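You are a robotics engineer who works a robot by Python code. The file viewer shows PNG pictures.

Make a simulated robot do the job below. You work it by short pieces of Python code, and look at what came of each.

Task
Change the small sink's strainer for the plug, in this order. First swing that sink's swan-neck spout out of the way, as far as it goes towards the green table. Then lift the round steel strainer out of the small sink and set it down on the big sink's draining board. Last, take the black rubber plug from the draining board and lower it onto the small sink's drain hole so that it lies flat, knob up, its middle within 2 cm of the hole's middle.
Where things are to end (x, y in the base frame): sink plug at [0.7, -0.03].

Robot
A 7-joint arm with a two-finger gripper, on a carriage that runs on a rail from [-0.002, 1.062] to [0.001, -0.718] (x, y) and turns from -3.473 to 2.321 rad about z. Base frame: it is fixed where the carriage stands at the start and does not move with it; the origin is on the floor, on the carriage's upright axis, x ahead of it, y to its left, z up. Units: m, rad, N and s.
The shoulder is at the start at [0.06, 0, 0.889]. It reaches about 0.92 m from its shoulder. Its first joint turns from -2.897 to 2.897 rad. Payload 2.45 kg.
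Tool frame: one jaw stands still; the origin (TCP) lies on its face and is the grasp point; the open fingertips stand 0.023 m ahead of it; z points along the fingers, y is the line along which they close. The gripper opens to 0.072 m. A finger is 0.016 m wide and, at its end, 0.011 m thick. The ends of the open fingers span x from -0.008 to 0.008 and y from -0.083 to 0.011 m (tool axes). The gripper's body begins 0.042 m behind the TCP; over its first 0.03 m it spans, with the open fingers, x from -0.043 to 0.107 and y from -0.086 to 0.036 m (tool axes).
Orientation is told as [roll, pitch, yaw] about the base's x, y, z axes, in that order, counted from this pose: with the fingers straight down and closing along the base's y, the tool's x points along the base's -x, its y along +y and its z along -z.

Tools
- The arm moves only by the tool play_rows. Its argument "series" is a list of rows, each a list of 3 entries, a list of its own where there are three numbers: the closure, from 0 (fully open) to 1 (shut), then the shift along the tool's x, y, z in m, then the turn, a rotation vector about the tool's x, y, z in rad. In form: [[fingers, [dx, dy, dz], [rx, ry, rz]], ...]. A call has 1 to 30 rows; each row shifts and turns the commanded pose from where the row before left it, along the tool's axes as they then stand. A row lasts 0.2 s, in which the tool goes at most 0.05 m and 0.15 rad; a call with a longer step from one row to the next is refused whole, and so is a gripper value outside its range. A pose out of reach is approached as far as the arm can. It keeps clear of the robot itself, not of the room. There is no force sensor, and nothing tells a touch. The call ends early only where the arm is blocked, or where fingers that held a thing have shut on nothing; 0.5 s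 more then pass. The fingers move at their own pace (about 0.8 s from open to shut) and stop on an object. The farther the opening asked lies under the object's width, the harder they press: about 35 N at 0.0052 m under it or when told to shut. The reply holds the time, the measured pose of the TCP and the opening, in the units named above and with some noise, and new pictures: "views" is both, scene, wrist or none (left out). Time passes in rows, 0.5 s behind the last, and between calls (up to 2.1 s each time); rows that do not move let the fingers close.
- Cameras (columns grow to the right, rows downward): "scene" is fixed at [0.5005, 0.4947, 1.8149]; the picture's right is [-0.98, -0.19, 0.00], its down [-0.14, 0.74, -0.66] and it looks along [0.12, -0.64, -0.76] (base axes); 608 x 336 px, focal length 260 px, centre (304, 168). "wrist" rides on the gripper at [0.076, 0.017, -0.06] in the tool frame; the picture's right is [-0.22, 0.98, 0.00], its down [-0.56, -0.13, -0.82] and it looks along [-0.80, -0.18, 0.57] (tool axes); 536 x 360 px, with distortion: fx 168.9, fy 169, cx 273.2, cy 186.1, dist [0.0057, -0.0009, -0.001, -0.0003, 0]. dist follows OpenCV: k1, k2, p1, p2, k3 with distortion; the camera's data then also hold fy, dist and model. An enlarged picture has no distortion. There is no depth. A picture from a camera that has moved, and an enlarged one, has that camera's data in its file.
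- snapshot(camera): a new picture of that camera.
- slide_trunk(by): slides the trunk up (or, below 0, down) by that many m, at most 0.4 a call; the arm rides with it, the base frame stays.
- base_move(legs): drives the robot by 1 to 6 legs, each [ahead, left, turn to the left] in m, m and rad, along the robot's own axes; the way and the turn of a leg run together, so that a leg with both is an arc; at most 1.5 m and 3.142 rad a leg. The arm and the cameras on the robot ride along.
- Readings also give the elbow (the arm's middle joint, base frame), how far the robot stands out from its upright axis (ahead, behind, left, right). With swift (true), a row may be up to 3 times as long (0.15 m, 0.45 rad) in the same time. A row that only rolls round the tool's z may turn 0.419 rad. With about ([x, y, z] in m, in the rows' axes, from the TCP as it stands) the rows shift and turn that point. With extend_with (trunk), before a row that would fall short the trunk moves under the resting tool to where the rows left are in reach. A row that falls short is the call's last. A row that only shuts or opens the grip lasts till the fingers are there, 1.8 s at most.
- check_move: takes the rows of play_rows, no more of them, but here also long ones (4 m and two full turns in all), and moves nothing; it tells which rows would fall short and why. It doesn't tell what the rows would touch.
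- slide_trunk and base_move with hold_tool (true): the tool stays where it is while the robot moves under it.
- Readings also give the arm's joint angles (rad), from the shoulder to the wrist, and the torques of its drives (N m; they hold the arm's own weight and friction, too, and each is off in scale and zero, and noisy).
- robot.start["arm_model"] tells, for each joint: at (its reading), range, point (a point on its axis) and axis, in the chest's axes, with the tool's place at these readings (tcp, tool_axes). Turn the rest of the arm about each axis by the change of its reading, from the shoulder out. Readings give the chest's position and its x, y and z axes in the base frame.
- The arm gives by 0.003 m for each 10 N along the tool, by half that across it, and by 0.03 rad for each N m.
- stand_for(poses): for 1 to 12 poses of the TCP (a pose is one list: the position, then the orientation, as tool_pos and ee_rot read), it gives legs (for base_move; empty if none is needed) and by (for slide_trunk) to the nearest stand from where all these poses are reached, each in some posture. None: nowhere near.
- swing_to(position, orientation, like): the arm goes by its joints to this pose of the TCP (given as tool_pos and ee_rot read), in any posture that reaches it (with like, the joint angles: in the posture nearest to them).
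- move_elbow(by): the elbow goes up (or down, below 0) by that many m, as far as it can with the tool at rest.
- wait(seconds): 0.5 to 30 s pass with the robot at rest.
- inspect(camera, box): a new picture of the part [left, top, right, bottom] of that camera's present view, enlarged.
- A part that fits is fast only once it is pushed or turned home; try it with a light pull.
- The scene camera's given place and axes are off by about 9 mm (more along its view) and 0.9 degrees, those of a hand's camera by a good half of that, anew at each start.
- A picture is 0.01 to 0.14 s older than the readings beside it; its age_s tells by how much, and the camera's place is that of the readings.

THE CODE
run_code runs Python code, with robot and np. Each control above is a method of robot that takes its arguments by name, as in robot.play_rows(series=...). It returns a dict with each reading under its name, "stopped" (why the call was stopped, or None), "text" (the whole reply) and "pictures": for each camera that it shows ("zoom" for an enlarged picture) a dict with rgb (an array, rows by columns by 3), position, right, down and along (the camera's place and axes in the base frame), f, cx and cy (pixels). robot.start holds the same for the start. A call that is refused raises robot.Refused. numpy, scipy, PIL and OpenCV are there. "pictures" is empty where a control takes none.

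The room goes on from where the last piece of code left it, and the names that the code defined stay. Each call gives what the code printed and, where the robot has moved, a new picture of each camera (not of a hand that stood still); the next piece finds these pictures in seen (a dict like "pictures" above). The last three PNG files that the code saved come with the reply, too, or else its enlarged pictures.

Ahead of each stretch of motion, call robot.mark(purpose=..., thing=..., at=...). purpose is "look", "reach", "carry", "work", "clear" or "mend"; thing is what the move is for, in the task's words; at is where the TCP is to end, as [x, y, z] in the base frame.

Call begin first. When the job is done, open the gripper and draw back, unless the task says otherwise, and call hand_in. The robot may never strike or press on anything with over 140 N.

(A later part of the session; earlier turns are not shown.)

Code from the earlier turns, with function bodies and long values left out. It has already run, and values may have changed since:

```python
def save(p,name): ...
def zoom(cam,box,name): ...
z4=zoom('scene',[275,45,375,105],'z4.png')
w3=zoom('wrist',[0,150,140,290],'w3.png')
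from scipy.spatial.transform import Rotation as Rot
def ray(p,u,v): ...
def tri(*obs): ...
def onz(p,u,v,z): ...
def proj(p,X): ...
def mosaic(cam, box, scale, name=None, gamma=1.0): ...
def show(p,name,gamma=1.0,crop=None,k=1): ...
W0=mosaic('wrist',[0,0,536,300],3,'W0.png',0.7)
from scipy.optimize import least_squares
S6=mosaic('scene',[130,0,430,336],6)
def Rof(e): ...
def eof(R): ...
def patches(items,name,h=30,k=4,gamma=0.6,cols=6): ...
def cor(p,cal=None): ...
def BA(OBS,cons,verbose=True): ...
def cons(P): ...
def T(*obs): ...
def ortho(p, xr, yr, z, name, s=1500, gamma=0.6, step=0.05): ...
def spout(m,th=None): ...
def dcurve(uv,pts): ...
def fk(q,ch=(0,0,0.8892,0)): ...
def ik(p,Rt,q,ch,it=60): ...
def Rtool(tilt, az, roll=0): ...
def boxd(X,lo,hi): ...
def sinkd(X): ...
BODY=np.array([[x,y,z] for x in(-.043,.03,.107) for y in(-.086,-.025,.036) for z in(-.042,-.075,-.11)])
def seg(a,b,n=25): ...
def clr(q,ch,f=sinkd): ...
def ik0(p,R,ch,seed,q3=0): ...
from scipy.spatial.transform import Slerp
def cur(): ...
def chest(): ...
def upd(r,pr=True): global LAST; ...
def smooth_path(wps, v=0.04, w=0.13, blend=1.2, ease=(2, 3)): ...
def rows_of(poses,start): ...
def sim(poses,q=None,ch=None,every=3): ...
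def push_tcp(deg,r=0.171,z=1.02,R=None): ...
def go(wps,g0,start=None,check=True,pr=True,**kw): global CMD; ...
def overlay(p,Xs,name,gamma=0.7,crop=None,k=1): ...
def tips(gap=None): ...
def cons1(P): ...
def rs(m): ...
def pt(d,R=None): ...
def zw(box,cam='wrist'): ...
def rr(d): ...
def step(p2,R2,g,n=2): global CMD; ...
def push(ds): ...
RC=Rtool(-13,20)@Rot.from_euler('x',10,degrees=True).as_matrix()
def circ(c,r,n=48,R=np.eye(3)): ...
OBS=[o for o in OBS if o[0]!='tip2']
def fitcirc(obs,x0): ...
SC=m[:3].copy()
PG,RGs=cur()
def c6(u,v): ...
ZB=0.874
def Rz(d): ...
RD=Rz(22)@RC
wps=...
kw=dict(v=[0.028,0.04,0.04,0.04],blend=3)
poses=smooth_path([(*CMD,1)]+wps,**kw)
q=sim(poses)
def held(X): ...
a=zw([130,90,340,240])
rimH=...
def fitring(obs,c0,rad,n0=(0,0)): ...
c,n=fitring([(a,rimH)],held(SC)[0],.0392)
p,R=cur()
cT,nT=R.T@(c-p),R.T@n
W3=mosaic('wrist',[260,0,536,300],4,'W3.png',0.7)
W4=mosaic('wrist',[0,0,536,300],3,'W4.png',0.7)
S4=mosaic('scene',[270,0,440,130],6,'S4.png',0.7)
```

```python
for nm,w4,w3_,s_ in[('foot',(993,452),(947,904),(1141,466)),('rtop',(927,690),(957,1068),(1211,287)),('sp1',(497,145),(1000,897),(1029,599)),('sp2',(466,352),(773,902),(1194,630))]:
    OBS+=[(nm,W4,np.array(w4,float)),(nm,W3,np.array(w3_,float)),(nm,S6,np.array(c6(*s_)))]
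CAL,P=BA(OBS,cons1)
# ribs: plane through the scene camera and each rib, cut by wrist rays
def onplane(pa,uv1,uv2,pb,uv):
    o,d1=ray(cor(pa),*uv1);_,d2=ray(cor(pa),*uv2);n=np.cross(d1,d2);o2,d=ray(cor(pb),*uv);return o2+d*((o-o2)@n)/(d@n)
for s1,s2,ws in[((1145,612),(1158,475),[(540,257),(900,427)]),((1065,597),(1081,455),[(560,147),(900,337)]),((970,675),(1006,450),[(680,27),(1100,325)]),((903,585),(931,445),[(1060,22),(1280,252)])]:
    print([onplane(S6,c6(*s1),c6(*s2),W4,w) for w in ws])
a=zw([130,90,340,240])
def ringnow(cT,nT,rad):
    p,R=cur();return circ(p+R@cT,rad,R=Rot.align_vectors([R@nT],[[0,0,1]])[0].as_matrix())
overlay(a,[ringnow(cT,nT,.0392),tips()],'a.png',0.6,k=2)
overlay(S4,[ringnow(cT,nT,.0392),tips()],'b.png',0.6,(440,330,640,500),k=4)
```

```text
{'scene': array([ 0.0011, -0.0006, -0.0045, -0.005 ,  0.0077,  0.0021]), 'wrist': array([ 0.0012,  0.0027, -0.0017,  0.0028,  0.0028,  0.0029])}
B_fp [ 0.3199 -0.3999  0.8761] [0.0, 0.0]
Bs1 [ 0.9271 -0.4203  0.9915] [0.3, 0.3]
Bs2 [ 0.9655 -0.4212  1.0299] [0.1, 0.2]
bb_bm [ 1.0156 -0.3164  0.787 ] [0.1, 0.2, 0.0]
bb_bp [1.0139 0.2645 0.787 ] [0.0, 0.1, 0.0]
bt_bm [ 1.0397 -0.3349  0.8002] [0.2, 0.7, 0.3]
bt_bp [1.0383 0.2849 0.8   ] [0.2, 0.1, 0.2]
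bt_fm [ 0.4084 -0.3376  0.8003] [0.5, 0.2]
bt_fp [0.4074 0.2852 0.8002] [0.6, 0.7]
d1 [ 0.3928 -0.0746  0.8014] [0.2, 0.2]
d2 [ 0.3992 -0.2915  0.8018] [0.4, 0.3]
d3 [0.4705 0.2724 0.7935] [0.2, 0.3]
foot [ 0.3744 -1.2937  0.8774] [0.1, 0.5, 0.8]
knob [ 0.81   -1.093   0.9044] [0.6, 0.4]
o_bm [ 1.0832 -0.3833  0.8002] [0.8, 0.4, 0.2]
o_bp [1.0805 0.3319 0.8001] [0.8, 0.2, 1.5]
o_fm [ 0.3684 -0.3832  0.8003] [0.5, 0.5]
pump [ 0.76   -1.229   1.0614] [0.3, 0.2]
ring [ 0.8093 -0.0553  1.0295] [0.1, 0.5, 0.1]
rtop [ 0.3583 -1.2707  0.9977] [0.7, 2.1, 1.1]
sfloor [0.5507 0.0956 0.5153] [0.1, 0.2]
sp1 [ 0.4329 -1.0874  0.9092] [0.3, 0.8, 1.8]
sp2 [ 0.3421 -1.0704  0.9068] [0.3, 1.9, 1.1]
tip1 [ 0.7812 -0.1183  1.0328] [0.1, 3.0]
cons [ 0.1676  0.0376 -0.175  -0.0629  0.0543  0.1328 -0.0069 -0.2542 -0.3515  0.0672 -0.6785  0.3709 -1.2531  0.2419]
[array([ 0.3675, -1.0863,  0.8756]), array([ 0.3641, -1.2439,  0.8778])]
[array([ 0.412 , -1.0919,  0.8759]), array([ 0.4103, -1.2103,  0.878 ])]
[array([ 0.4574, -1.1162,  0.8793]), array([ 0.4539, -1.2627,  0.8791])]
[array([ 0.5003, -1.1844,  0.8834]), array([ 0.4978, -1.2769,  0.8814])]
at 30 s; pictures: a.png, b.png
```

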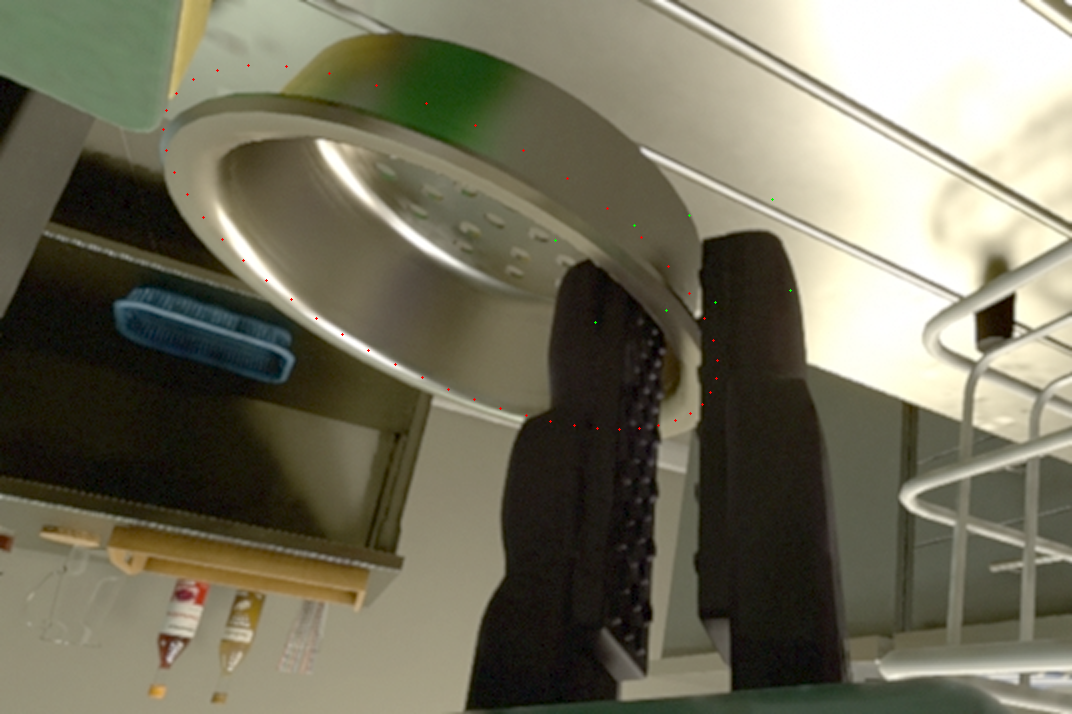

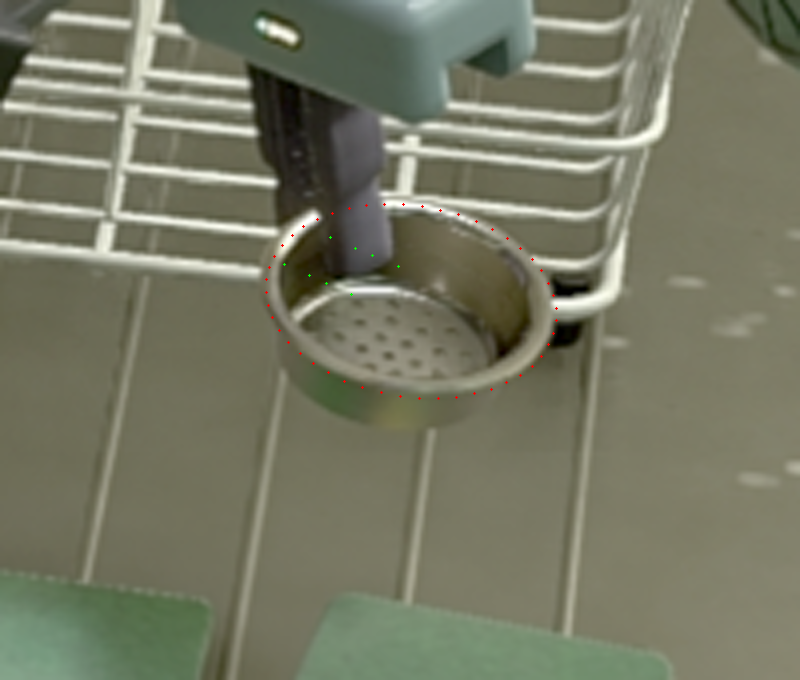

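```python
w=robot.start['pictures']['wrist'];Rs_=Rof(robot.start['ee_rot'])
WT=dict(cam='wrist',position=Rs_.T@(w['position']-np.array(robot.start['tool_pos'])),right=Rs_.T@w['right'],down=Rs_.T@w['down'],along=Rs_.T@w['along'],f=W0['f'],cx=W0['cx'],cy=W0['cy'])
print(WT['position'])
FT=np.array([[.008,.0005,.023],[.008,-.0724,.023],[-.008,-.0724,.023],[.008,-.0266,.023],[-.008,-.0266,.023]]);FU=np.array([(810,421),(510,475),(550,517),(688,443),(716,489)])
def BA(OBS,cons,verbose=True):
    names=sorted({o[0] for o in OBS})
    X0=np.array([tri(*[(cor(p),*uv) for k,p,uv in OBS if k==n])[0] for n in names])
    def unpack(x): return {'scene':x[:6],'wrist':x[6:12]},dict(zip(names,x[12:].reshape(-1,3)))
    def res(x):
        cal,P=unpack(x); r=[];cache={}
        for k,p,uv in OBS:
            q=cache.setdefault(id(p),None) or cor(p,cal); cache[id(p)]=q
            sg=0.001 if p['cam']=='scene' else np.hypot(0.0025,0.001/np.linalg.norm(P[k]-q['position']))
            r+=list((proj(q,P[k])[0]-uv)/p['f']/sg)
        r+=list(x[:6]/np.array([.006,.006,.01,.01,.01,.01]))+list(x[6:12]/np.array([.003,.003,.005,.006,.006,.006]))
        r+=cons(P)+list(((proj(cor(WT,cal),FT)-FU)/3).ravel())
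        return np.array(r)
    sol=least_squares(res,np.r_[CAL['scene'],CAL['wrist'],X0.ravel()],loss='soft_l1',x_scale=0.01)
    cal,P=unpack(sol.x)
    if verbose:
        print(cal); r=res(sol.x)
        for n in names: print(n,P[n],[round(float(np.hypot(*r[2*i:2*i+2])),1) for i,o in enumerate(OBS) if o[0]==n])
        print('cons',r[2*len(OBS)+12:].round(1))
    return cal,P
CAL,P=BA(OBS,cons1)
for s1,s2,ws in[((1145,612),(1158,475),[(540,257),(900,427)]),((1065,597),(1081,455),[(560,147),(900,337)]),((970,675),(1006,450),[(680,27),(1100,325)])]:
    print([onplane(S6,c6(*s1),c6(*s2),W4,w) for w in ws])
def toolpose(pic):
    A=np.stack([pic['right'],pic['down'],pic['along']],1);B=np.stack([WT['right'],WT['down'],WT['along']],1)
    R=Rot.from_matrix(A@B.T).as_matrix();return np.array(pic['position'])-R@WT['position'],R
p,R=toolpose(a);print(p,cur()[0])
c,n=fitring([(a,rimH)],p+R@cT,.0392);cT,nT=R.T@(c-p),R.T@n;print(cT,nT)
RD2=Rz(10)@Rot.align_vectors([[0,0,1]],[n])[0].as_matrix()@R
D=np.array([0.433,-1.168,0.877+0.0215+0.002])-RD2@cT
print(D,RD2);B=D+BODY@RD2.T;print(B[np.argsort(B[:,1])[:4]],B[:,2].min())
print('tips',D+np.array([[x,y,.023] for x in(-.008,.008) for y in(.011,-.019,-.033)])@RD2.T)
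```

```text
[ 0.0761  0.0155 -0.0601]
{'scene': array([ 0.002 ,  0.0003, -0.0055, -0.0044,  0.0061,  0.003 ]), 'wrist': array([ 0.0021,  0.0007, -0.0016,  0.0003,  0.0028,  0.0023])}
B_fp [ 0.3205 -0.4008  0.8742] [0.1, 0.1]
Bs1 [ 0.9284 -0.4207  0.9915] [0.2, 0.4]
Bs2 [ 0.9669 -0.4215  1.03  ] [0.1, 0.2]
bb_bm [ 1.018  -0.3173  0.7862] [0.2, 0.3, 0.2]
bb_bp [1.0157 0.2651 0.7861] [0.1, 0.1, 0.1]
bt_bm [ 1.0422 -0.336   0.7994] [0.0, 0.5, 0.3]
bt_bp [1.0401 0.2856 0.7991] [0.1, 0.1, 0.2]
bt_fm [ 0.4093 -0.3378  0.7994] [0.5, 0.3]
bt_fp [0.4083 0.2857 0.7993] [0.6, 1.1]
d1 [ 0.3936 -0.0747  0.7996] [0.0, 0.0]
d2 [ 0.4002 -0.292   0.7998] [0.3, 0.3]
d3 [0.4712 0.273  0.7917] [0.1, 0.2]
foot [ 0.3752 -1.2941  0.8765] [0.3, 0.5, 1.2]
knob [ 0.8115 -1.0936  0.9046] [0.7, 0.7]
o_bm [ 1.086  -0.3845  0.7995] [0.8, 0.4, 0.2]
o_bp [1.0821 0.3328 0.7992] [0.6, 0.2, 1.3]
o_fm [ 0.3691 -0.3829  0.7994] [0.3, 0.4]
pump [ 0.761  -1.2297  1.062 ] [0.5, 0.3]
ring [ 0.8106 -0.0552  1.0293] [1.0, 0.9, 0.2]
rtop [ 0.359  -1.2714  0.9979] [2.0, 1.0, 1.1]
sfloor [0.5518 0.0953 0.5142] [0.6, 0.9]
sp1 [ 0.4339 -1.088   0.9074] [0.6, 0.4, 1.4]
sp2 [ 0.3432 -1.0711  0.906 ] [0.6, 1.6, 1.2]
tip1 [ 0.7823 -0.1188  1.0339] [0.2, 2.2]
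cons [ 0.1  0.1 -0.2 -0.1  0.2  0.1 -0.  -0.2 -0.5  0.  -0.5  1.3 -1.7  1.2 -0.1 -0.2 -0.5 -0.5  0.6 -0.3  0.5 -0.5  0.4  0.4]
[array([ 0.3685, -1.087 ,  0.8744]), array([ 0.3652, -1.244 ,  0.8768])]
[array([ 0.4131, -1.0925,  0.8749]), array([ 0.4114, -1.2103,  0.8771])]
[array([ 0.4585, -1.1168,  0.8788]), array([ 0.4552, -1.262 ,  0.8786])]
[ 0.4541 -1.1664  0.9834] [ 0.4543 -1.164   0.9829]
centre [ 0.4246 -1.1367  0.9672] normal [-0.0476  0.1745  0.9835] [ 0.2  0.  -0.  -0.1 -0.2  0.  -0.2  0.5  0.  -0.4  0.5 -0.2 -0.1 -0.2  0.2]
[ 0.0017 -0.0385  0.023 ] [-0.1416 -0.3242 -0.9353]
[ 0.4682 -1.1942  0.9098] [[ 0.5846  0.7351 -0.3433]
 [ 0.7989 -0.5954  0.0854]
 [-0.1416 -0.3242 -0.9353]]
[[ 0.5073 -1.2594  1.0071]
 [ 0.4953 -1.2564  0.9743]
 [ 0.4839 -1.2536  0.9435]
 [ 0.4624 -1.2231  1.0269]] 0.922235994368266
tips [[ 0.4637 -1.2052  0.8858]
 [ 0.4416 -1.1873  0.8956]
 [ 0.4314 -1.179   0.9001]
 [ 0.4731 -1.1924  0.8836]
 [ 0.451  -1.1745  0.8933]
 [ 0.4407 -1.1662  0.8978]]
at 30 s; pictures: none, as the robot has not moved
```

```python
WT['position']=np.array([.076,.017,-.06])
D[2]-=0.001
robot.mark(purpose='carry',thing='round steel strainer',at=D.round(3).tolist())
r=go([(D+[0,0,0.022],RD2,1),(D,RD2,1)],1,v=[0.018,0.008],w=0.08,blend=1.0,ease=(1,2))
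print(D-cur()[0])
a=zw([130,90,340,240]);overlay(a,[ringnow(cT,nT,.0392),tips()],'a.png',0.6,k=2)
b=zw([320,35,390,95],'scene');show(b,'b.png',0.7,k=2)
```

```text
t 32.4 pos [0.4683, -1.1957, 0.9114] rot [-0.338, -0.14, -2.2] gap 0.0084 
  q [0.599, 1.073, -0.565, 0.909, -0.335, 1.859, 0.621] tau [0.1, -21.76, -3.22, -8.77, -0.02, -0.06, 0.04] 
  chest [0.0016, -0.7139, 0.9777] [-0.0, -0.7132, -0.002] stop None
[-0.0001  0.0015 -0.0026]
at 32 s; pictures: scene, wrist, a.png, b.png
```

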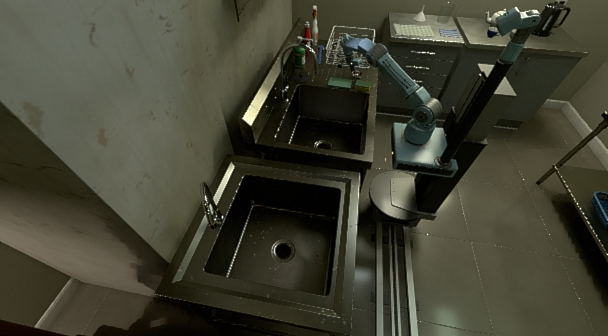

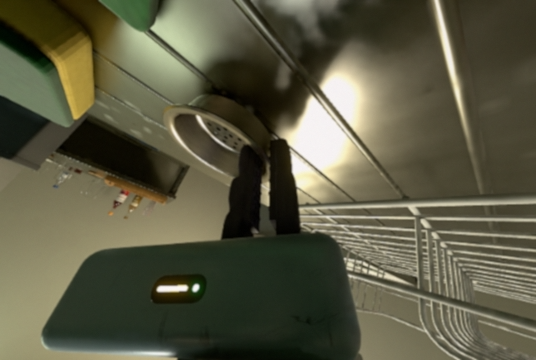

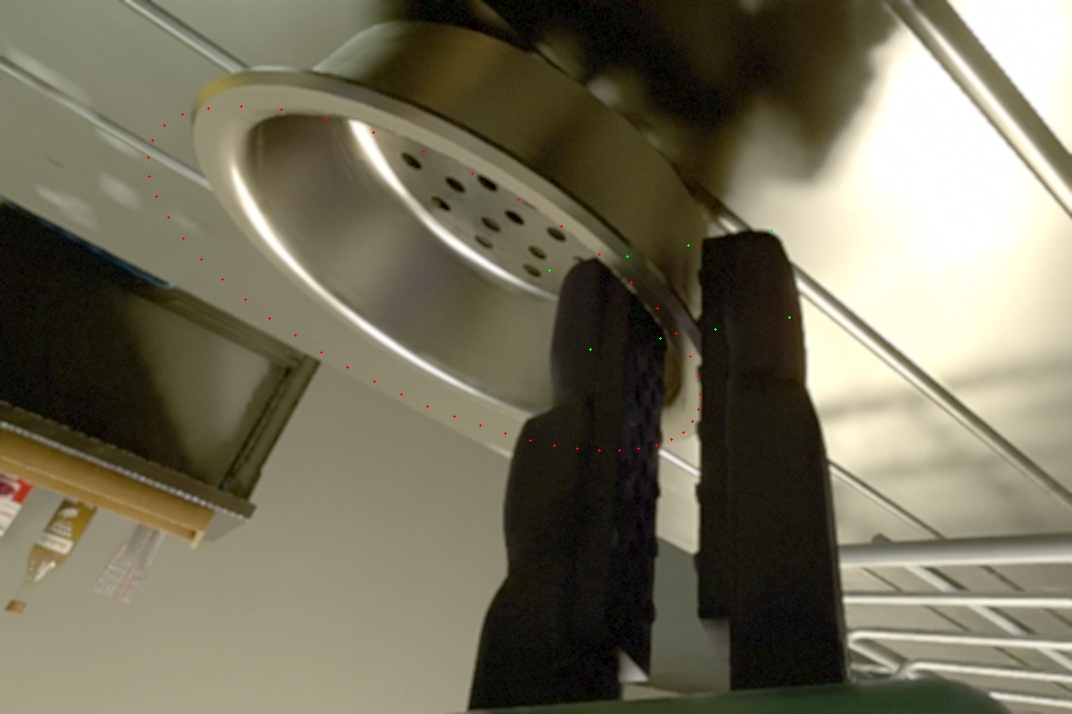

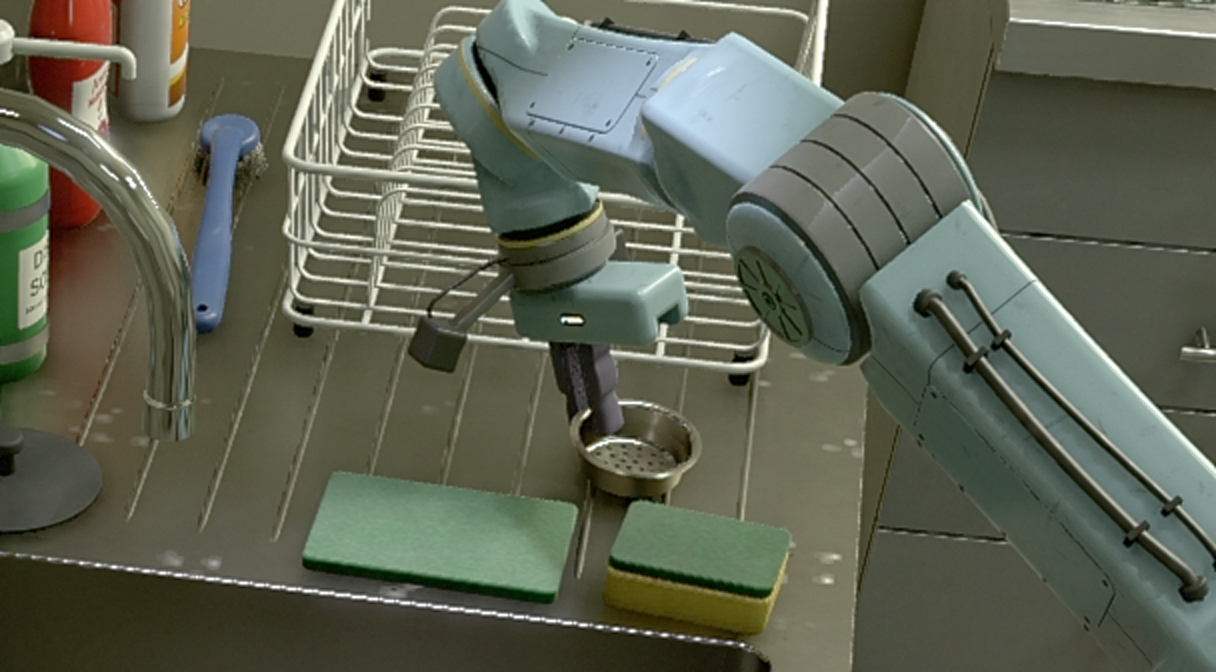

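```python
rimH2=np.array([(192,122),(205,88),(262,70),(350,85),(440,120),(530,172),(610,238),(672,303),(699,350),(668,438),(520,416),(420,372),(325,310),(245,232),(205,170)])/2-.25
p,R=toolpose(a);print(p)
c,n=fitring([(a,rimH2)],p+R@cT,.0392)
ft=circ(c-0.0215*n,0.029,R=Rot.align_vectors([n],[[0,0,1]])[0].as_matrix());print(ft[:,2].min(),ft[:,2].max())
def cb(u,v): return (u/2-.25,v/2-.25)
for s1,s2,ws in[((1065,597),(1081,455),[(140,5),(230,60)]),((970,675),(1006,450),[(730,218),(880,497)]),((903,585),(931,445),[(810,285),(1050,485)])]:
    print([onplane(S6,c6(*s1),c6(*s2),a,cb(*w)) for w in ws])
```

```text
[ 0.4677 -1.1955  0.9104]
centre [ 0.4324 -1.1706  0.8973] normal [-0.0328  0.0697  0.997 ] [-0.1  0.2  0.2  0.   0.1  0.1 -0.5 -0.  -0.   0.5 -1.   0.2  0.7 -0.3 -0.4]
0.8736468729035289 0.8781061066523108
[array([ 0.4126, -1.1155,  0.8735]), array([ 0.4124, -1.1278,  0.8728])]
[array([ 0.4567, -1.1957,  0.8738]), array([ 0.4557, -1.24  ,  0.8998])]
[array([ 0.5001, -1.1836,  0.911 ]), array([ 0.499 , -1.2221,  0.9113])]
at 32 s; pictures: none, as the robot has not moved
```

```python
RE=Rtool(42,-12);KN=np.array([0.811,-1.092,0.899])
E=KN+RE[:,1]*0.014-RE[:,2]*0.011
E1=E-RE[:,2]*0.06+RE[:,1]*0.006
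p0,R_=CMD
wps=[(p0+R_[:,1]*0.003-R_[:,2]*0.012,R_,0.7),(p0+R_[:,1]*0.001-R_[:,2]*0.035+[0,0.003,0.01],R_,0.7),(np.array([0.62,-1.13,0.985]),Slerp([0,1],Rot.from_matrix([R_,RE]))(0.52).as_matrix(),0.5),(E1,RE,0.38)]
kw=dict(v=[0.012,0.02,0.035,0.035],blend=1.2,ease=(1,3))
poses=smooth_path([(*CMD,.7)]+wps,**kw);q=sim(poses+[(E,RE,.4)],every=2)
print([round(float((p+BODY@R.T)[:,1].min()),3) for p,R,g in poses])
t=robot.check_move(series=rows_of(poses+[(E,RE,.4)],CMD))['text'];print(t);assert 'every row' in t and np.all(np.abs(q)<2.8)
robot.mark(purpose='clear',thing='round steel strainer',at=wps[1][0].round(3).tolist())
upd(robot.play_rows(series=[[0.7,[0,0,0],[0,0,0]]]))
robot.mark(purpose='reach',thing='black rubber plug',at=E.round(3).tolist())
r=go(wps,0.7,start=CMD,**kw);print(CMD[0]-cur()[0])
W5=mosaic('wrist',[0,0,536,300],3,'W5.png',0.7);W5['cam']='wrist'
S5=mosaic('scene',[270,10,400,110],6,'S5.png',0.7);S5['cam']='scene'
```

```text
0 [ 0.471 -1.195  0.914] [ 0.6   1.08 -0.57  0.89 -0.34  1.88  0.62] 0.0001 [0.225 0.213 0.147 0.056]
2 [ 0.482 -1.194  0.944] [ 0.61  1.08 -0.57  0.79 -0.4   2.02  0.57] 0.0 [0.226 0.244 0.178 0.087]
4 [ 0.518 -1.177  0.96 ] [ 0.61  1.07 -0.56  0.73 -0.28  2.04  0.73] 0.0 [0.227 0.266 0.198 0.117]
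6 [ 0.562 -1.157  0.971] [ 0.58  1.04 -0.55  0.74 -0.07  1.92  1.  ] 0.0 [0.23  0.28  0.21  0.134]
8 [ 0.606 -1.137  0.981] [ 0.53  1.   -0.55  0.8   0.16  1.72  1.26] 0.0 [0.234 0.287 0.219 0.14 ]
10 [ 0.653 -1.123  0.977] [ 0.47  1.   -0.56  0.85  0.4   1.47  1.51] 0.0 [0.232 0.275 0.21  0.13 ]
12 [ 0.701 -1.114  0.966] [ 0.42  1.02 -0.57  0.89  0.63  1.21  1.73] 0.0 [0.227 0.251 0.191 0.108]
14 [ 0.742 -1.105  0.956] [ 0.36  1.05 -0.58  0.9   0.81  0.97  1.91] 0.0 [0.221 0.227 0.172 0.09 ]
16 [ 0.76  -1.102  0.952] [ 0.34  1.07 -0.58  0.89  0.88  0.87  2.  ] 0.0 [0.216 0.216 0.164 0.083]
17 [ 0.801 -1.104  0.907] [ 0.38  1.28 -0.64  0.57  0.84  0.92  2.17] 0.0001 [0.179 0.171 0.119 0.039]
[-1.26, -1.261, -1.26, -1.255, -1.247, -1.237, -1.226, -1.214, -1.201, -1.188, -1.176, -1.164, -1.151, -1.147, -1.148, -1.148, -1.148]
every row is in reach
t 33.0 pos [0.4686, -1.1947, 0.9099] rot [-0.332, -0.148, -2.201] gap 0.0216 
  q [0.593, 1.07, -0.567, 0.922, -0.328, 1.84, 0.634] tau [-0.2, -23.44, -4.03, -9.53, -0.22, 0.13, 0.02] 
  chest [0.0016, -0.7139, 0.9776] [-0.0, -0.7132, -0.002] stop None
t 37.3 pos [0.7589, -1.1029, 0.9513] rot [0.002, 0.733, 2.937] gap 0.0454 
  q [0.347, 1.07, -0.571, 0.895, 0.878, 0.86, 1.991] tau [0.24, -24.43, -3.41, -11.09, 0.76, -0.16, 0.07] 
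  chest [0.0016, -0.7139, 0.9777] [-0.0, -0.7132, -0.002] stop None
[0.0015 0.0012 0.0005]
at 37 s; pictures: scene, wrist, W5.png, S5.png
```

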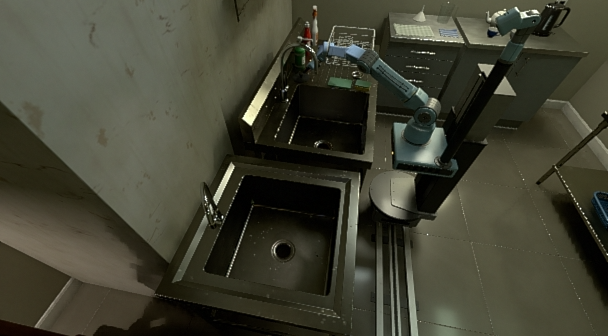

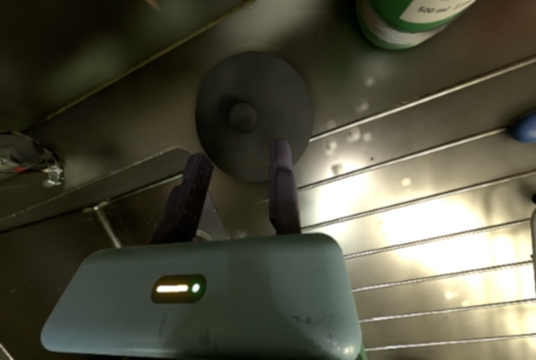

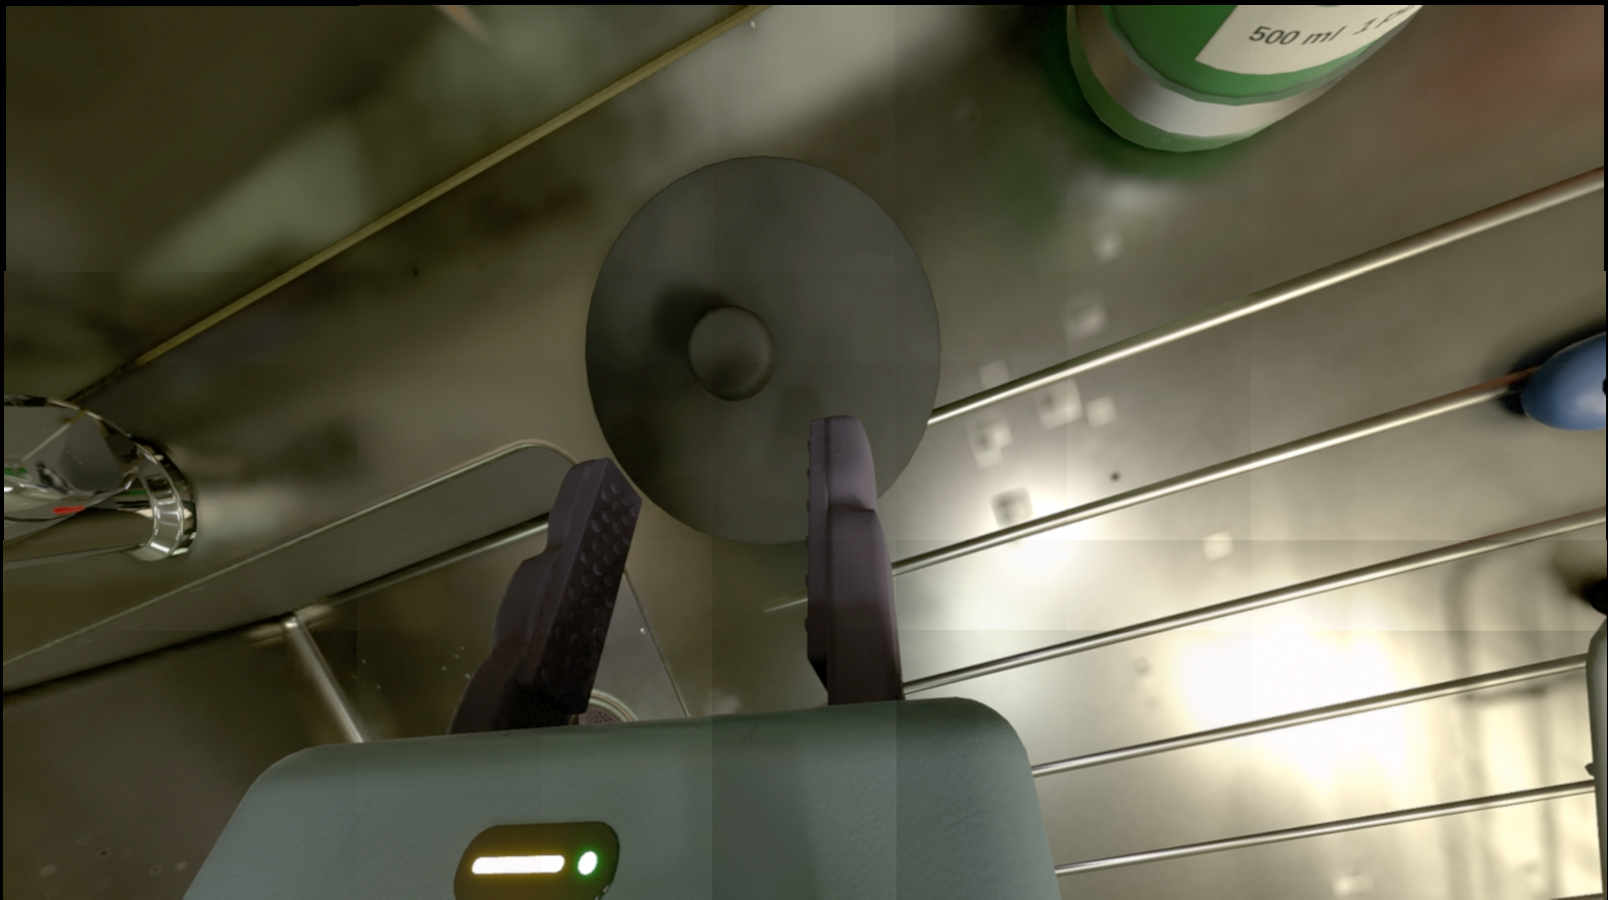

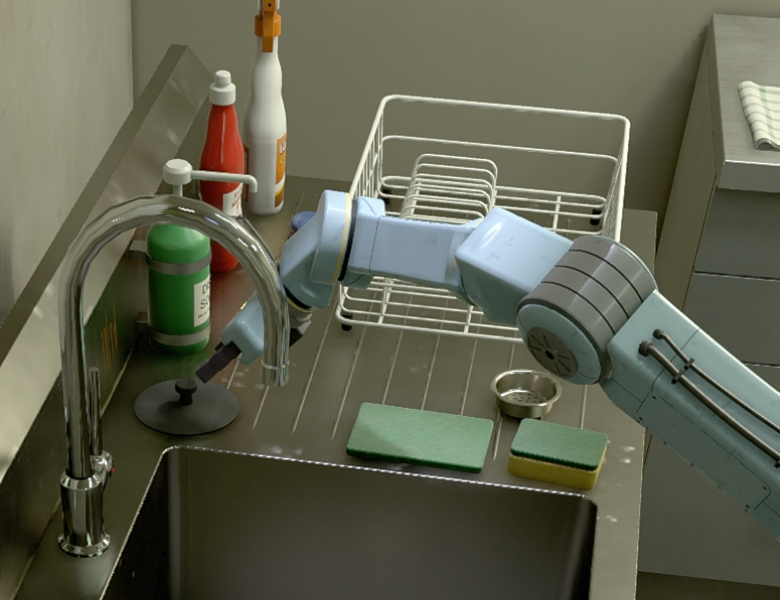

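```python
dW=[(586,350),(600,267),(650,198),(760,156),(860,188),(920,260),(941,355),(925,432),(880,496),(770,544),(700,532),(650,502),(605,440)]
dS=[c6(*u) for u in[(248,574),(459,574),(353,630),(300,525),(410,529),(280,613),(425,615)]]
md=fitcirc([(W5,dW),(S6,dS)],[.81,-1.09,.876,.06])
print('knob top',T((W5,730,353),(S6,2*513-.5,2*225-6)),'head mid',T((W5,731,353),(S6,2*513-.5,2*225-4.3)))
kW=[(688,350),(731,306),(774,354),(733,401),(701,319),(762,320),(701,386),(762,388)]
for z in(.895,.9,.905):
    X=np.array([onz(cor(W5),u,v,z) for u,v in kW]);print(z,X.mean(0),np.linalg.norm(X-X.mean(0),axis=1).mean())
print(toolpose(W5)[0],cur()[0],CMD[0])
overlay(S6,[circ(md[:3],md[3]),np.array([[md[0],md[1],z] for z in np.arange(.875,.911,.005)])],'a.png',0.5,(960,420,1095,510),k=8)
```

```text
[ 0.8096 -1.0909  0.8778  0.0595] [-1.  -0.4 -0.8 -0.8 -0.3  0.1  0.5  0.6  0.3  0.5  0.6  0.9  0.1  1.4 -0.6 -0.1  1.9 -2.2 -0.1 -0.7]
knob top (array([ 0.8105, -1.0914,  0.9046]), [0.0015, 0.0015]) head mid (array([ 0.8107, -1.0912,  0.9027]), [0.0013, 0.0013])
0.895 [ 0.8112 -1.0895  0.895 ] 0.013108368383121273
0.9 [ 0.8099 -1.0907  0.9   ] 0.01268210780822944
0.905 [ 0.8086 -1.0919  0.905 ] 0.012255847233337589
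[ 0.7607 -1.1043  0.9519] [ 0.7589 -1.1029  0.9513] [ 0.7604 -1.1017  0.9518]
at 37 s; pictures: a.png
```

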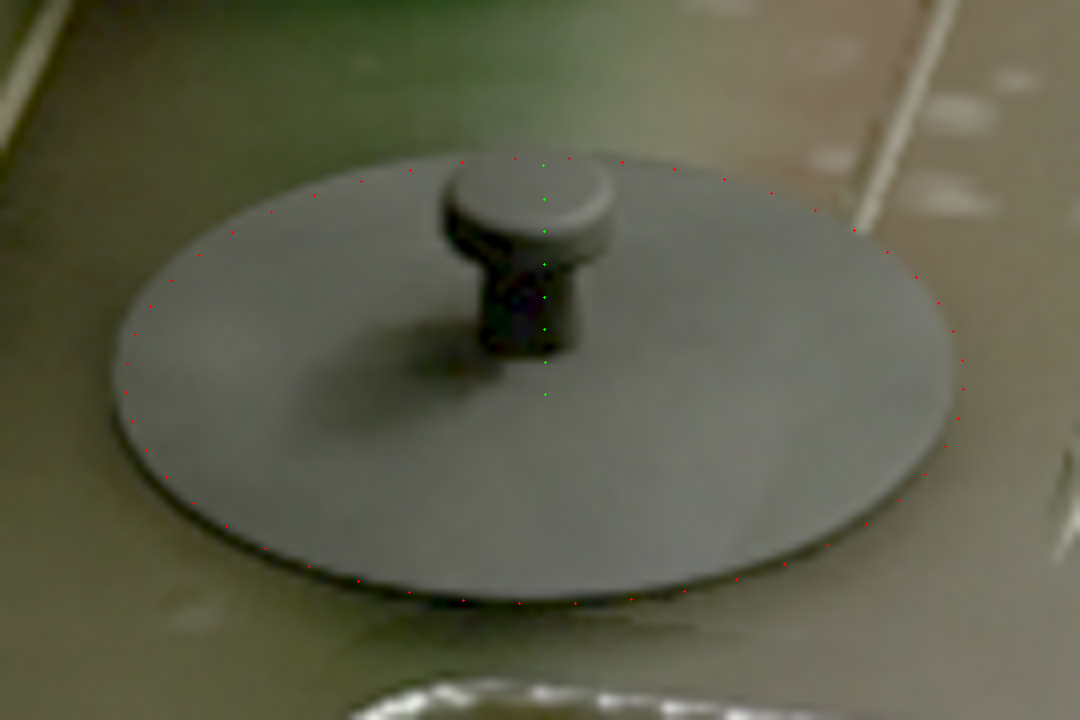

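```python
KN=np.array([0.8093,-1.0912,0.9015])
E=KN+RE[:,1]*0.0135-RE[:,2]*0.013
st=(toolpose(W5)[0],CMD[1])
robot.mark(purpose='reach',thing='black rubber plug',at=E.round(3).tolist())
r=go([(E-RE[:,2]*0.012+RE[:,1]*0.003,RE,0.42),(E,RE,0.45)],0.38,start=st,v=[0.018,0.008],blend=0.6,ease=(1,1))
a=zw([140,70,360,240]);print(E,toolpose(a)[0])
overlay(a,[circ(KN,.0125),tips()],'a.png',0.55,k=2)
b=zw([275,45,335,95],'scene');show(b,'b.png',0.55,k=2)
```

```text
t 38.9 pos [0.7978, -1.1013, 0.9109] rot [0.002, 0.733, 2.934] gap 0.0384 
  q [0.365, 1.241, -0.616, 0.637, 0.843, 0.897, 2.143] tau [0.18, -26.04, -2.97, -10.66, 0.73, -0.34, 0.08] 
  chest [0.0017, -0.714, 0.9776] [0.0001, -0.7132, -0.002] stop None
[ 0.798  -1.1026  0.9112] [ 0.7975 -1.1021  0.9105]
at 39 s; pictures: scene, wrist, a.png, b.png
```

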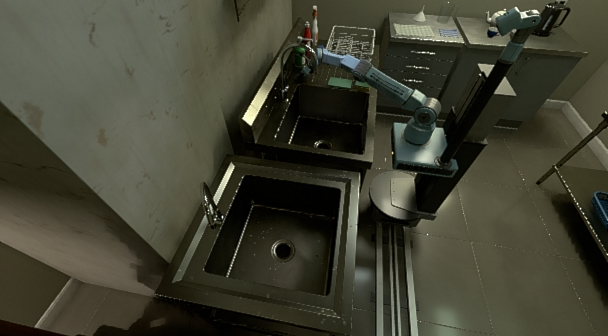

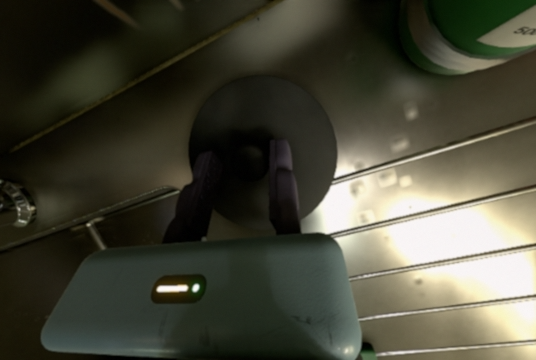

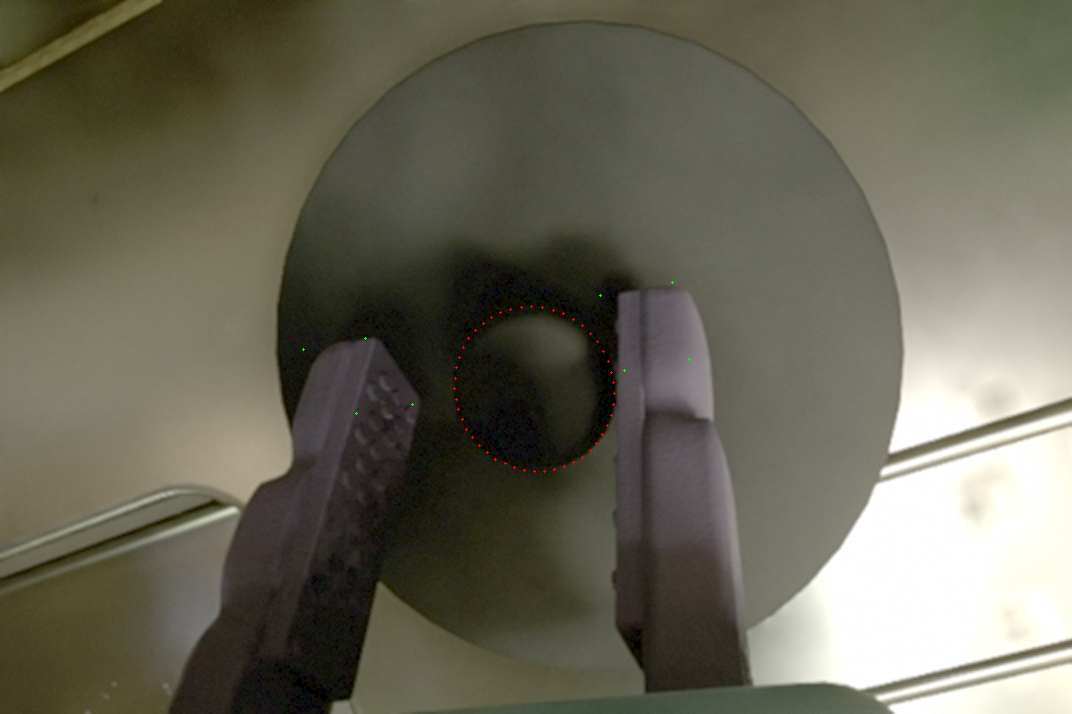

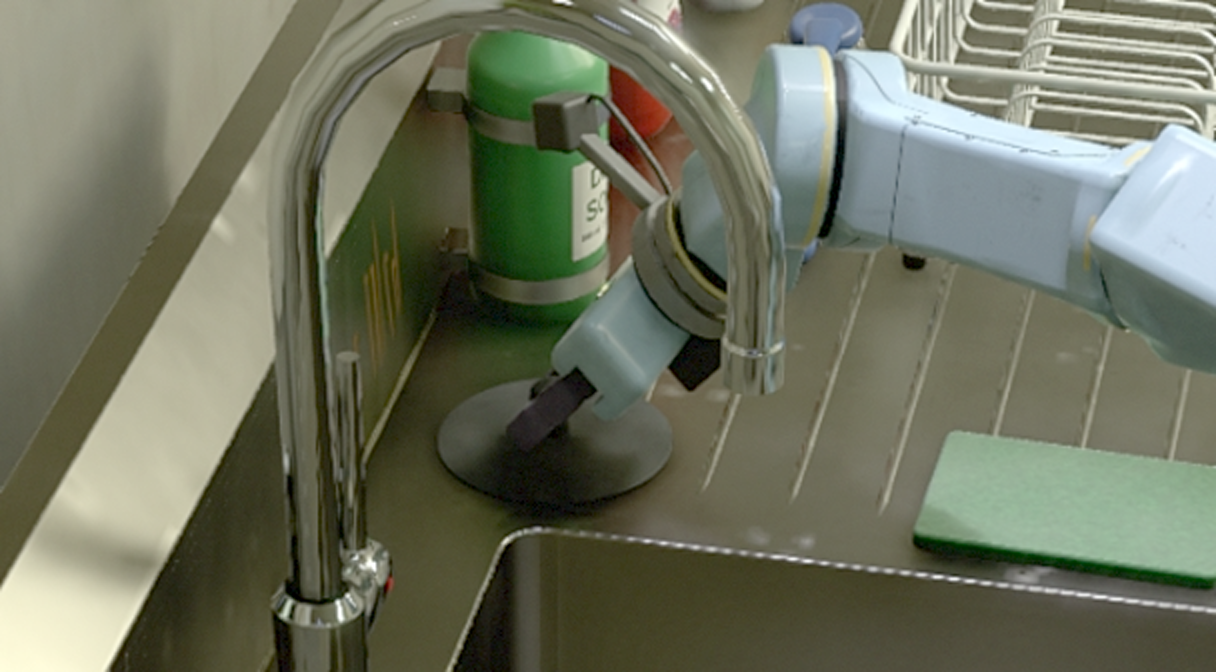

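```python
upd(robot.play_rows(series=[[1,[0,0,0],[0,0,0]]]))
a=zw([140,70,360,240]);Wp=a;PG,RGs=toolpose(a);print(PG)
overlay(a,[circ(KN,.0125),tips(),circ([*KN[:2],.877],.06)],'a.png',0.55,k=2)
up=[(CMD[0]+[-0.012,0.002,0.045],RE,1),(np.array([0.60,-1.04,0.995]),Rz(14)@RE,1),(np.array([0.49,-0.90,0.995]),Rz(32)@RE,1)]
kwu=dict(v=[0.02,0.04,0.04],blend=2.0)
poses=smooth_path([(*CMD,1)]+up,**kwu);qu=sim(poses,every=2)
for yc,az in[(-0.05,40),(-0.05,55),(-0.1,60),(-0.1,70)]:
    RF=Rtool(42,az);F=np.array([0.702,-0.031,0.514+0.0265])+RF[:,1]*0.0125-RF[:,2]*0.013
    print('--',yc,az)
    ps_=smooth_path([(up[-1][0]+[0,yc+0.713,0],up[-1][1],1),(np.array([0.66,-0.09,0.87]),Rtool(42,az-8),1),(F+[0,0,0.07],RF,1),(F,RF,1)],blend=3)
    sim(ps_,qu,(0,yc,0.978,0),every=4)
```

```text
t 39.7 pos [0.7979, -1.101, 0.9111] rot [0.001, 0.733, 2.934] gap 0.0242 
  q [0.365, 1.241, -0.614, 0.637, 0.845, 0.895, 2.143] tau [0.49, -25.36, -3.21, -11.17, 0.55, -0.34, 0.06] 
  chest [0.0017, -0.7139, 0.9777] [-0.0, -0.7132, -0.002] stop None
[ 0.7975 -1.1017  0.9106]
0 [ 0.796 -1.102  0.917] [ 0.37  1.24 -0.62  0.63  0.84  0.91  2.14] 0.0001 [0.187 0.181 0.129 0.049]
2 [ 0.781 -1.099  0.945] [ 0.35  1.15 -0.6   0.75  0.84  0.91  2.07] 0.0 [0.204 0.209 0.157 0.076]
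4 [ 0.731 -1.083  0.967] [ 0.34  0.95 -0.5   1.1   0.91  0.83  1.82] 0.0 [0.236 0.231 0.179 0.098]
6 [ 0.662 -1.06   0.982] [ 0.38  0.74 -0.4   1.43  0.99  0.78  1.53] 0.0 [0.258 0.246 0.194 0.113]
8 [ 0.598 -1.027  0.993] [ 0.43  0.58 -0.32  1.69  1.03  0.78  1.29] 0.0 [0.268 0.257 0.205 0.124]
10 [ 0.548 -0.974  0.995] [ 0.45  0.44 -0.26  1.92  1.06  0.78  1.09] 0.0 [0.27  0.259 0.207 0.126]
12 [ 0.507 -0.922  0.995] [ 0.46  0.34 -0.22  2.09  1.08  0.79  0.94] 0.0 [0.27  0.259 0.207 0.126]
14 [ 0.49  -0.9    0.995] [ 0.45  0.29 -0.2   2.16  1.09  0.79  0.89] 0.0 [0.27  0.259 0.207 0.126]
-- -0.05 40
0 [ 0.498 -0.23   0.989] [ 0.44  0.32 -0.19  2.15  1.12  0.78  0.88] 0.0 [0.357 0.285 0.25  0.17 ]
4 [ 0.589 -0.151  0.921] [ 0.3   0.54 -0.08  2.03  1.37  0.64  0.78] 0.0 [0.357 0.268 0.232 0.147]
8 [ 0.664 -0.086  0.823] [ 0.2   0.83 -0.    1.82  1.56  0.58  0.63] 0.0 [0.343 0.206 0.192 0.116]
12 [ 0.692 -0.058  0.68 ] [0.17 1.17 0.02 1.6  1.72 0.6  0.39] 0.0 [0.289 0.145 0.147 0.103]
16 [ 0.703 -0.047  0.56 ] [0.15 1.46 0.02 1.33 1.73 0.62 0.34] 0.0 [0.216 0.117 0.157 0.114]
17 [ 0.703 -0.046  0.55 ] [0.15 1.48 0.02 1.31 1.73 0.62 0.34] 0.0 [0.209 0.114 0.157 0.114]
-- -0.05 55
0 [ 0.498 -0.23   0.989] [ 0.44  0.32 -0.19  2.15  1.1   0.79  0.88] 0.0 [0.357 0.285 0.25  0.17 ]
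4 [ 0.589 -0.151  0.921] [ 0.33  0.56 -0.07  1.98  1.18  0.75  0.77] 0.0 [0.357 0.26  0.231 0.145]
8 [ 0.664 -0.085  0.823] [0.24 0.86 0.01 1.72 1.17 0.74 0.7 ] 0.0 [0.339 0.199 0.183 0.114]
12 [ 0.695 -0.057  0.68 ] [0.23 1.2  0.07 1.48 1.23 0.69 0.56] 0.0 [0.282 0.131 0.131 0.11 ]
16 [ 0.707 -0.046  0.56 ] [0.2  1.5  0.07 1.19 1.21 0.7  0.54] 0.0 [0.203 0.126 0.137 0.123]
17 [ 0.707 -0.045  0.55 ] [0.2  1.53 0.07 1.16 1.2  0.71 0.55] 0.0 [0.196 0.122 0.137 0.123]
-- -0.1 60
0 [ 0.498 -0.278  0.989] [ 0.44  0.32 -0.19  2.15  1.1   0.79  0.88] 0.0 [0.357 0.266 0.225 0.14 ]
4 [ 0.584 -0.178  0.926] [ 0.3   0.54 -0.05  2.01  1.19  0.74  0.76] 0.0 [0.357 0.243 0.226 0.144]
8 [ 0.661 -0.091  0.835] [0.19 0.83 0.03 1.74 1.15 0.73 0.72] 0.0 [0.342 0.203 0.184 0.116]
12 [ 0.695 -0.058  0.687] [0.16 1.19 0.09 1.48 1.2  0.68 0.59] 0.0 [0.283 0.126 0.126 0.113]
16 [ 0.708 -0.045  0.56 ] [0.13 1.51 0.08 1.16 1.16 0.7  0.58] 0.0 [0.201 0.13  0.132 0.127]
17 [ 0.708 -0.045  0.55 ] [0.13 1.53 0.08 1.13 1.16 0.7  0.58] 0.0 [0.193 0.127 0.132 0.128]
-- -0.1 70
0 [ 0.498 -0.278  0.989] [ 0.44  0.32 -0.19  2.15  1.1   0.79  0.87] 0.0 [0.357 0.266 0.224 0.14 ]
4 [ 0.584 -0.178  0.926] [ 0.32  0.55 -0.04  1.97  1.08  0.81  0.75] 0.0 [0.357 0.238 0.223 0.143]
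8 [ 0.661 -0.091  0.835] [0.2  0.87 0.04 1.66 0.94 0.86 0.72] 0.0 [0.339 0.198 0.179 0.117]
12 [ 0.696 -0.057  0.687] [0.16 1.23 0.08 1.38 0.94 0.82 0.63] 0.0 [0.276 0.117 0.117 0.114]
16 [ 0.71  -0.044  0.56 ] [0.13 1.55 0.07 1.03 0.9  0.85 0.63] 0.0 [0.189 0.124 0.124 0.127]
17 [ 0.711 -0.043  0.55 ] [0.12 1.58 0.06 1.   0.89 0.86 0.64] 0.0 [0.18  0.124 0.124 0.127]
at 40 s; pictures: scene, wrist, a.png
```

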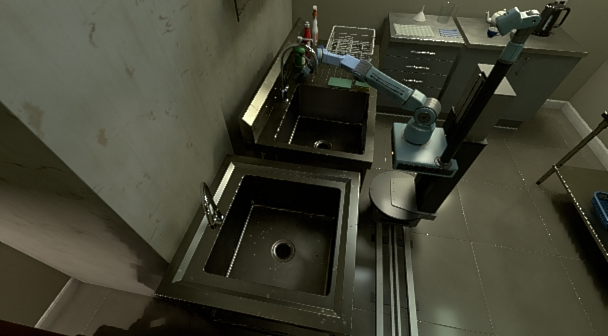

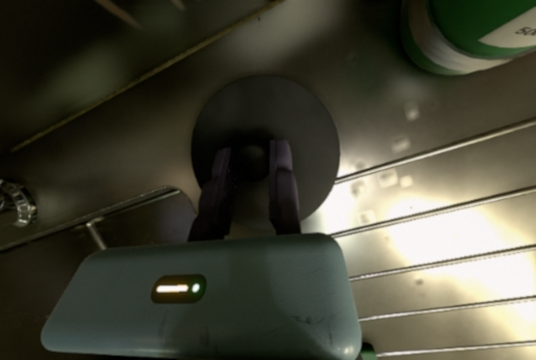

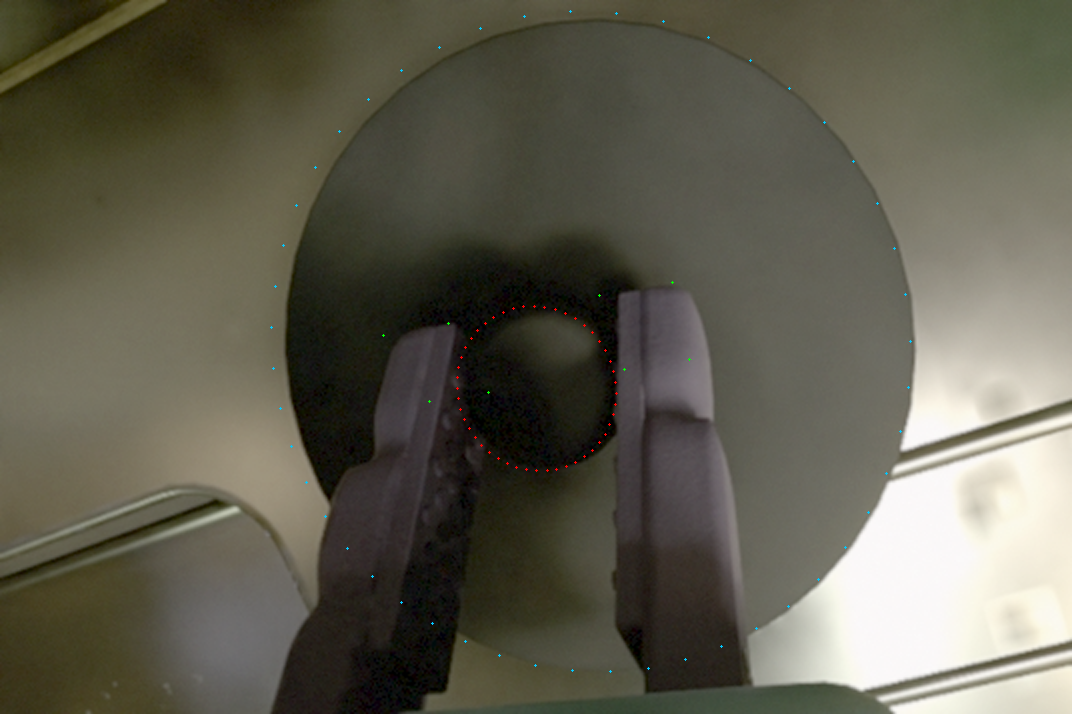

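```python
RF=Rtool(42,52);F=np.array([0.702,-0.031,0.514+0.0265])+RF[:,1]*0.0125-RF[:,2]*0.013
robot.mark(purpose='carry',thing='black rubber plug',at=F.round(3).tolist())
r=go(up,1,start=CMD,**kwu)
a=zw([140,70,360,240]);overlay(a,[held(circ(KN,.0125)),tips(),held(circ([*KN[:2],.877],.06))],'a.png',0.55,k=2)
b=zw([280,20,400,120],'scene');show(b,'b.png',0.6,k=2)
```

```text
t 43.1 pos [0.4889, -0.8975, 0.9957] rot [0.003, 0.734, -2.795] gap 0.0242 
  q [0.422, 0.29, -0.232, 2.175, 1.108, 0.787, 0.883] tau [0.31, -12.2, -0.43, -10.2, 0.58, 0.98, 0.16] 
  chest [0.0017, -0.714, 0.9781] [-0.0, -0.7133, -0.002] stop None
at 43 s; pictures: scene, wrist, a.png, b.png
```

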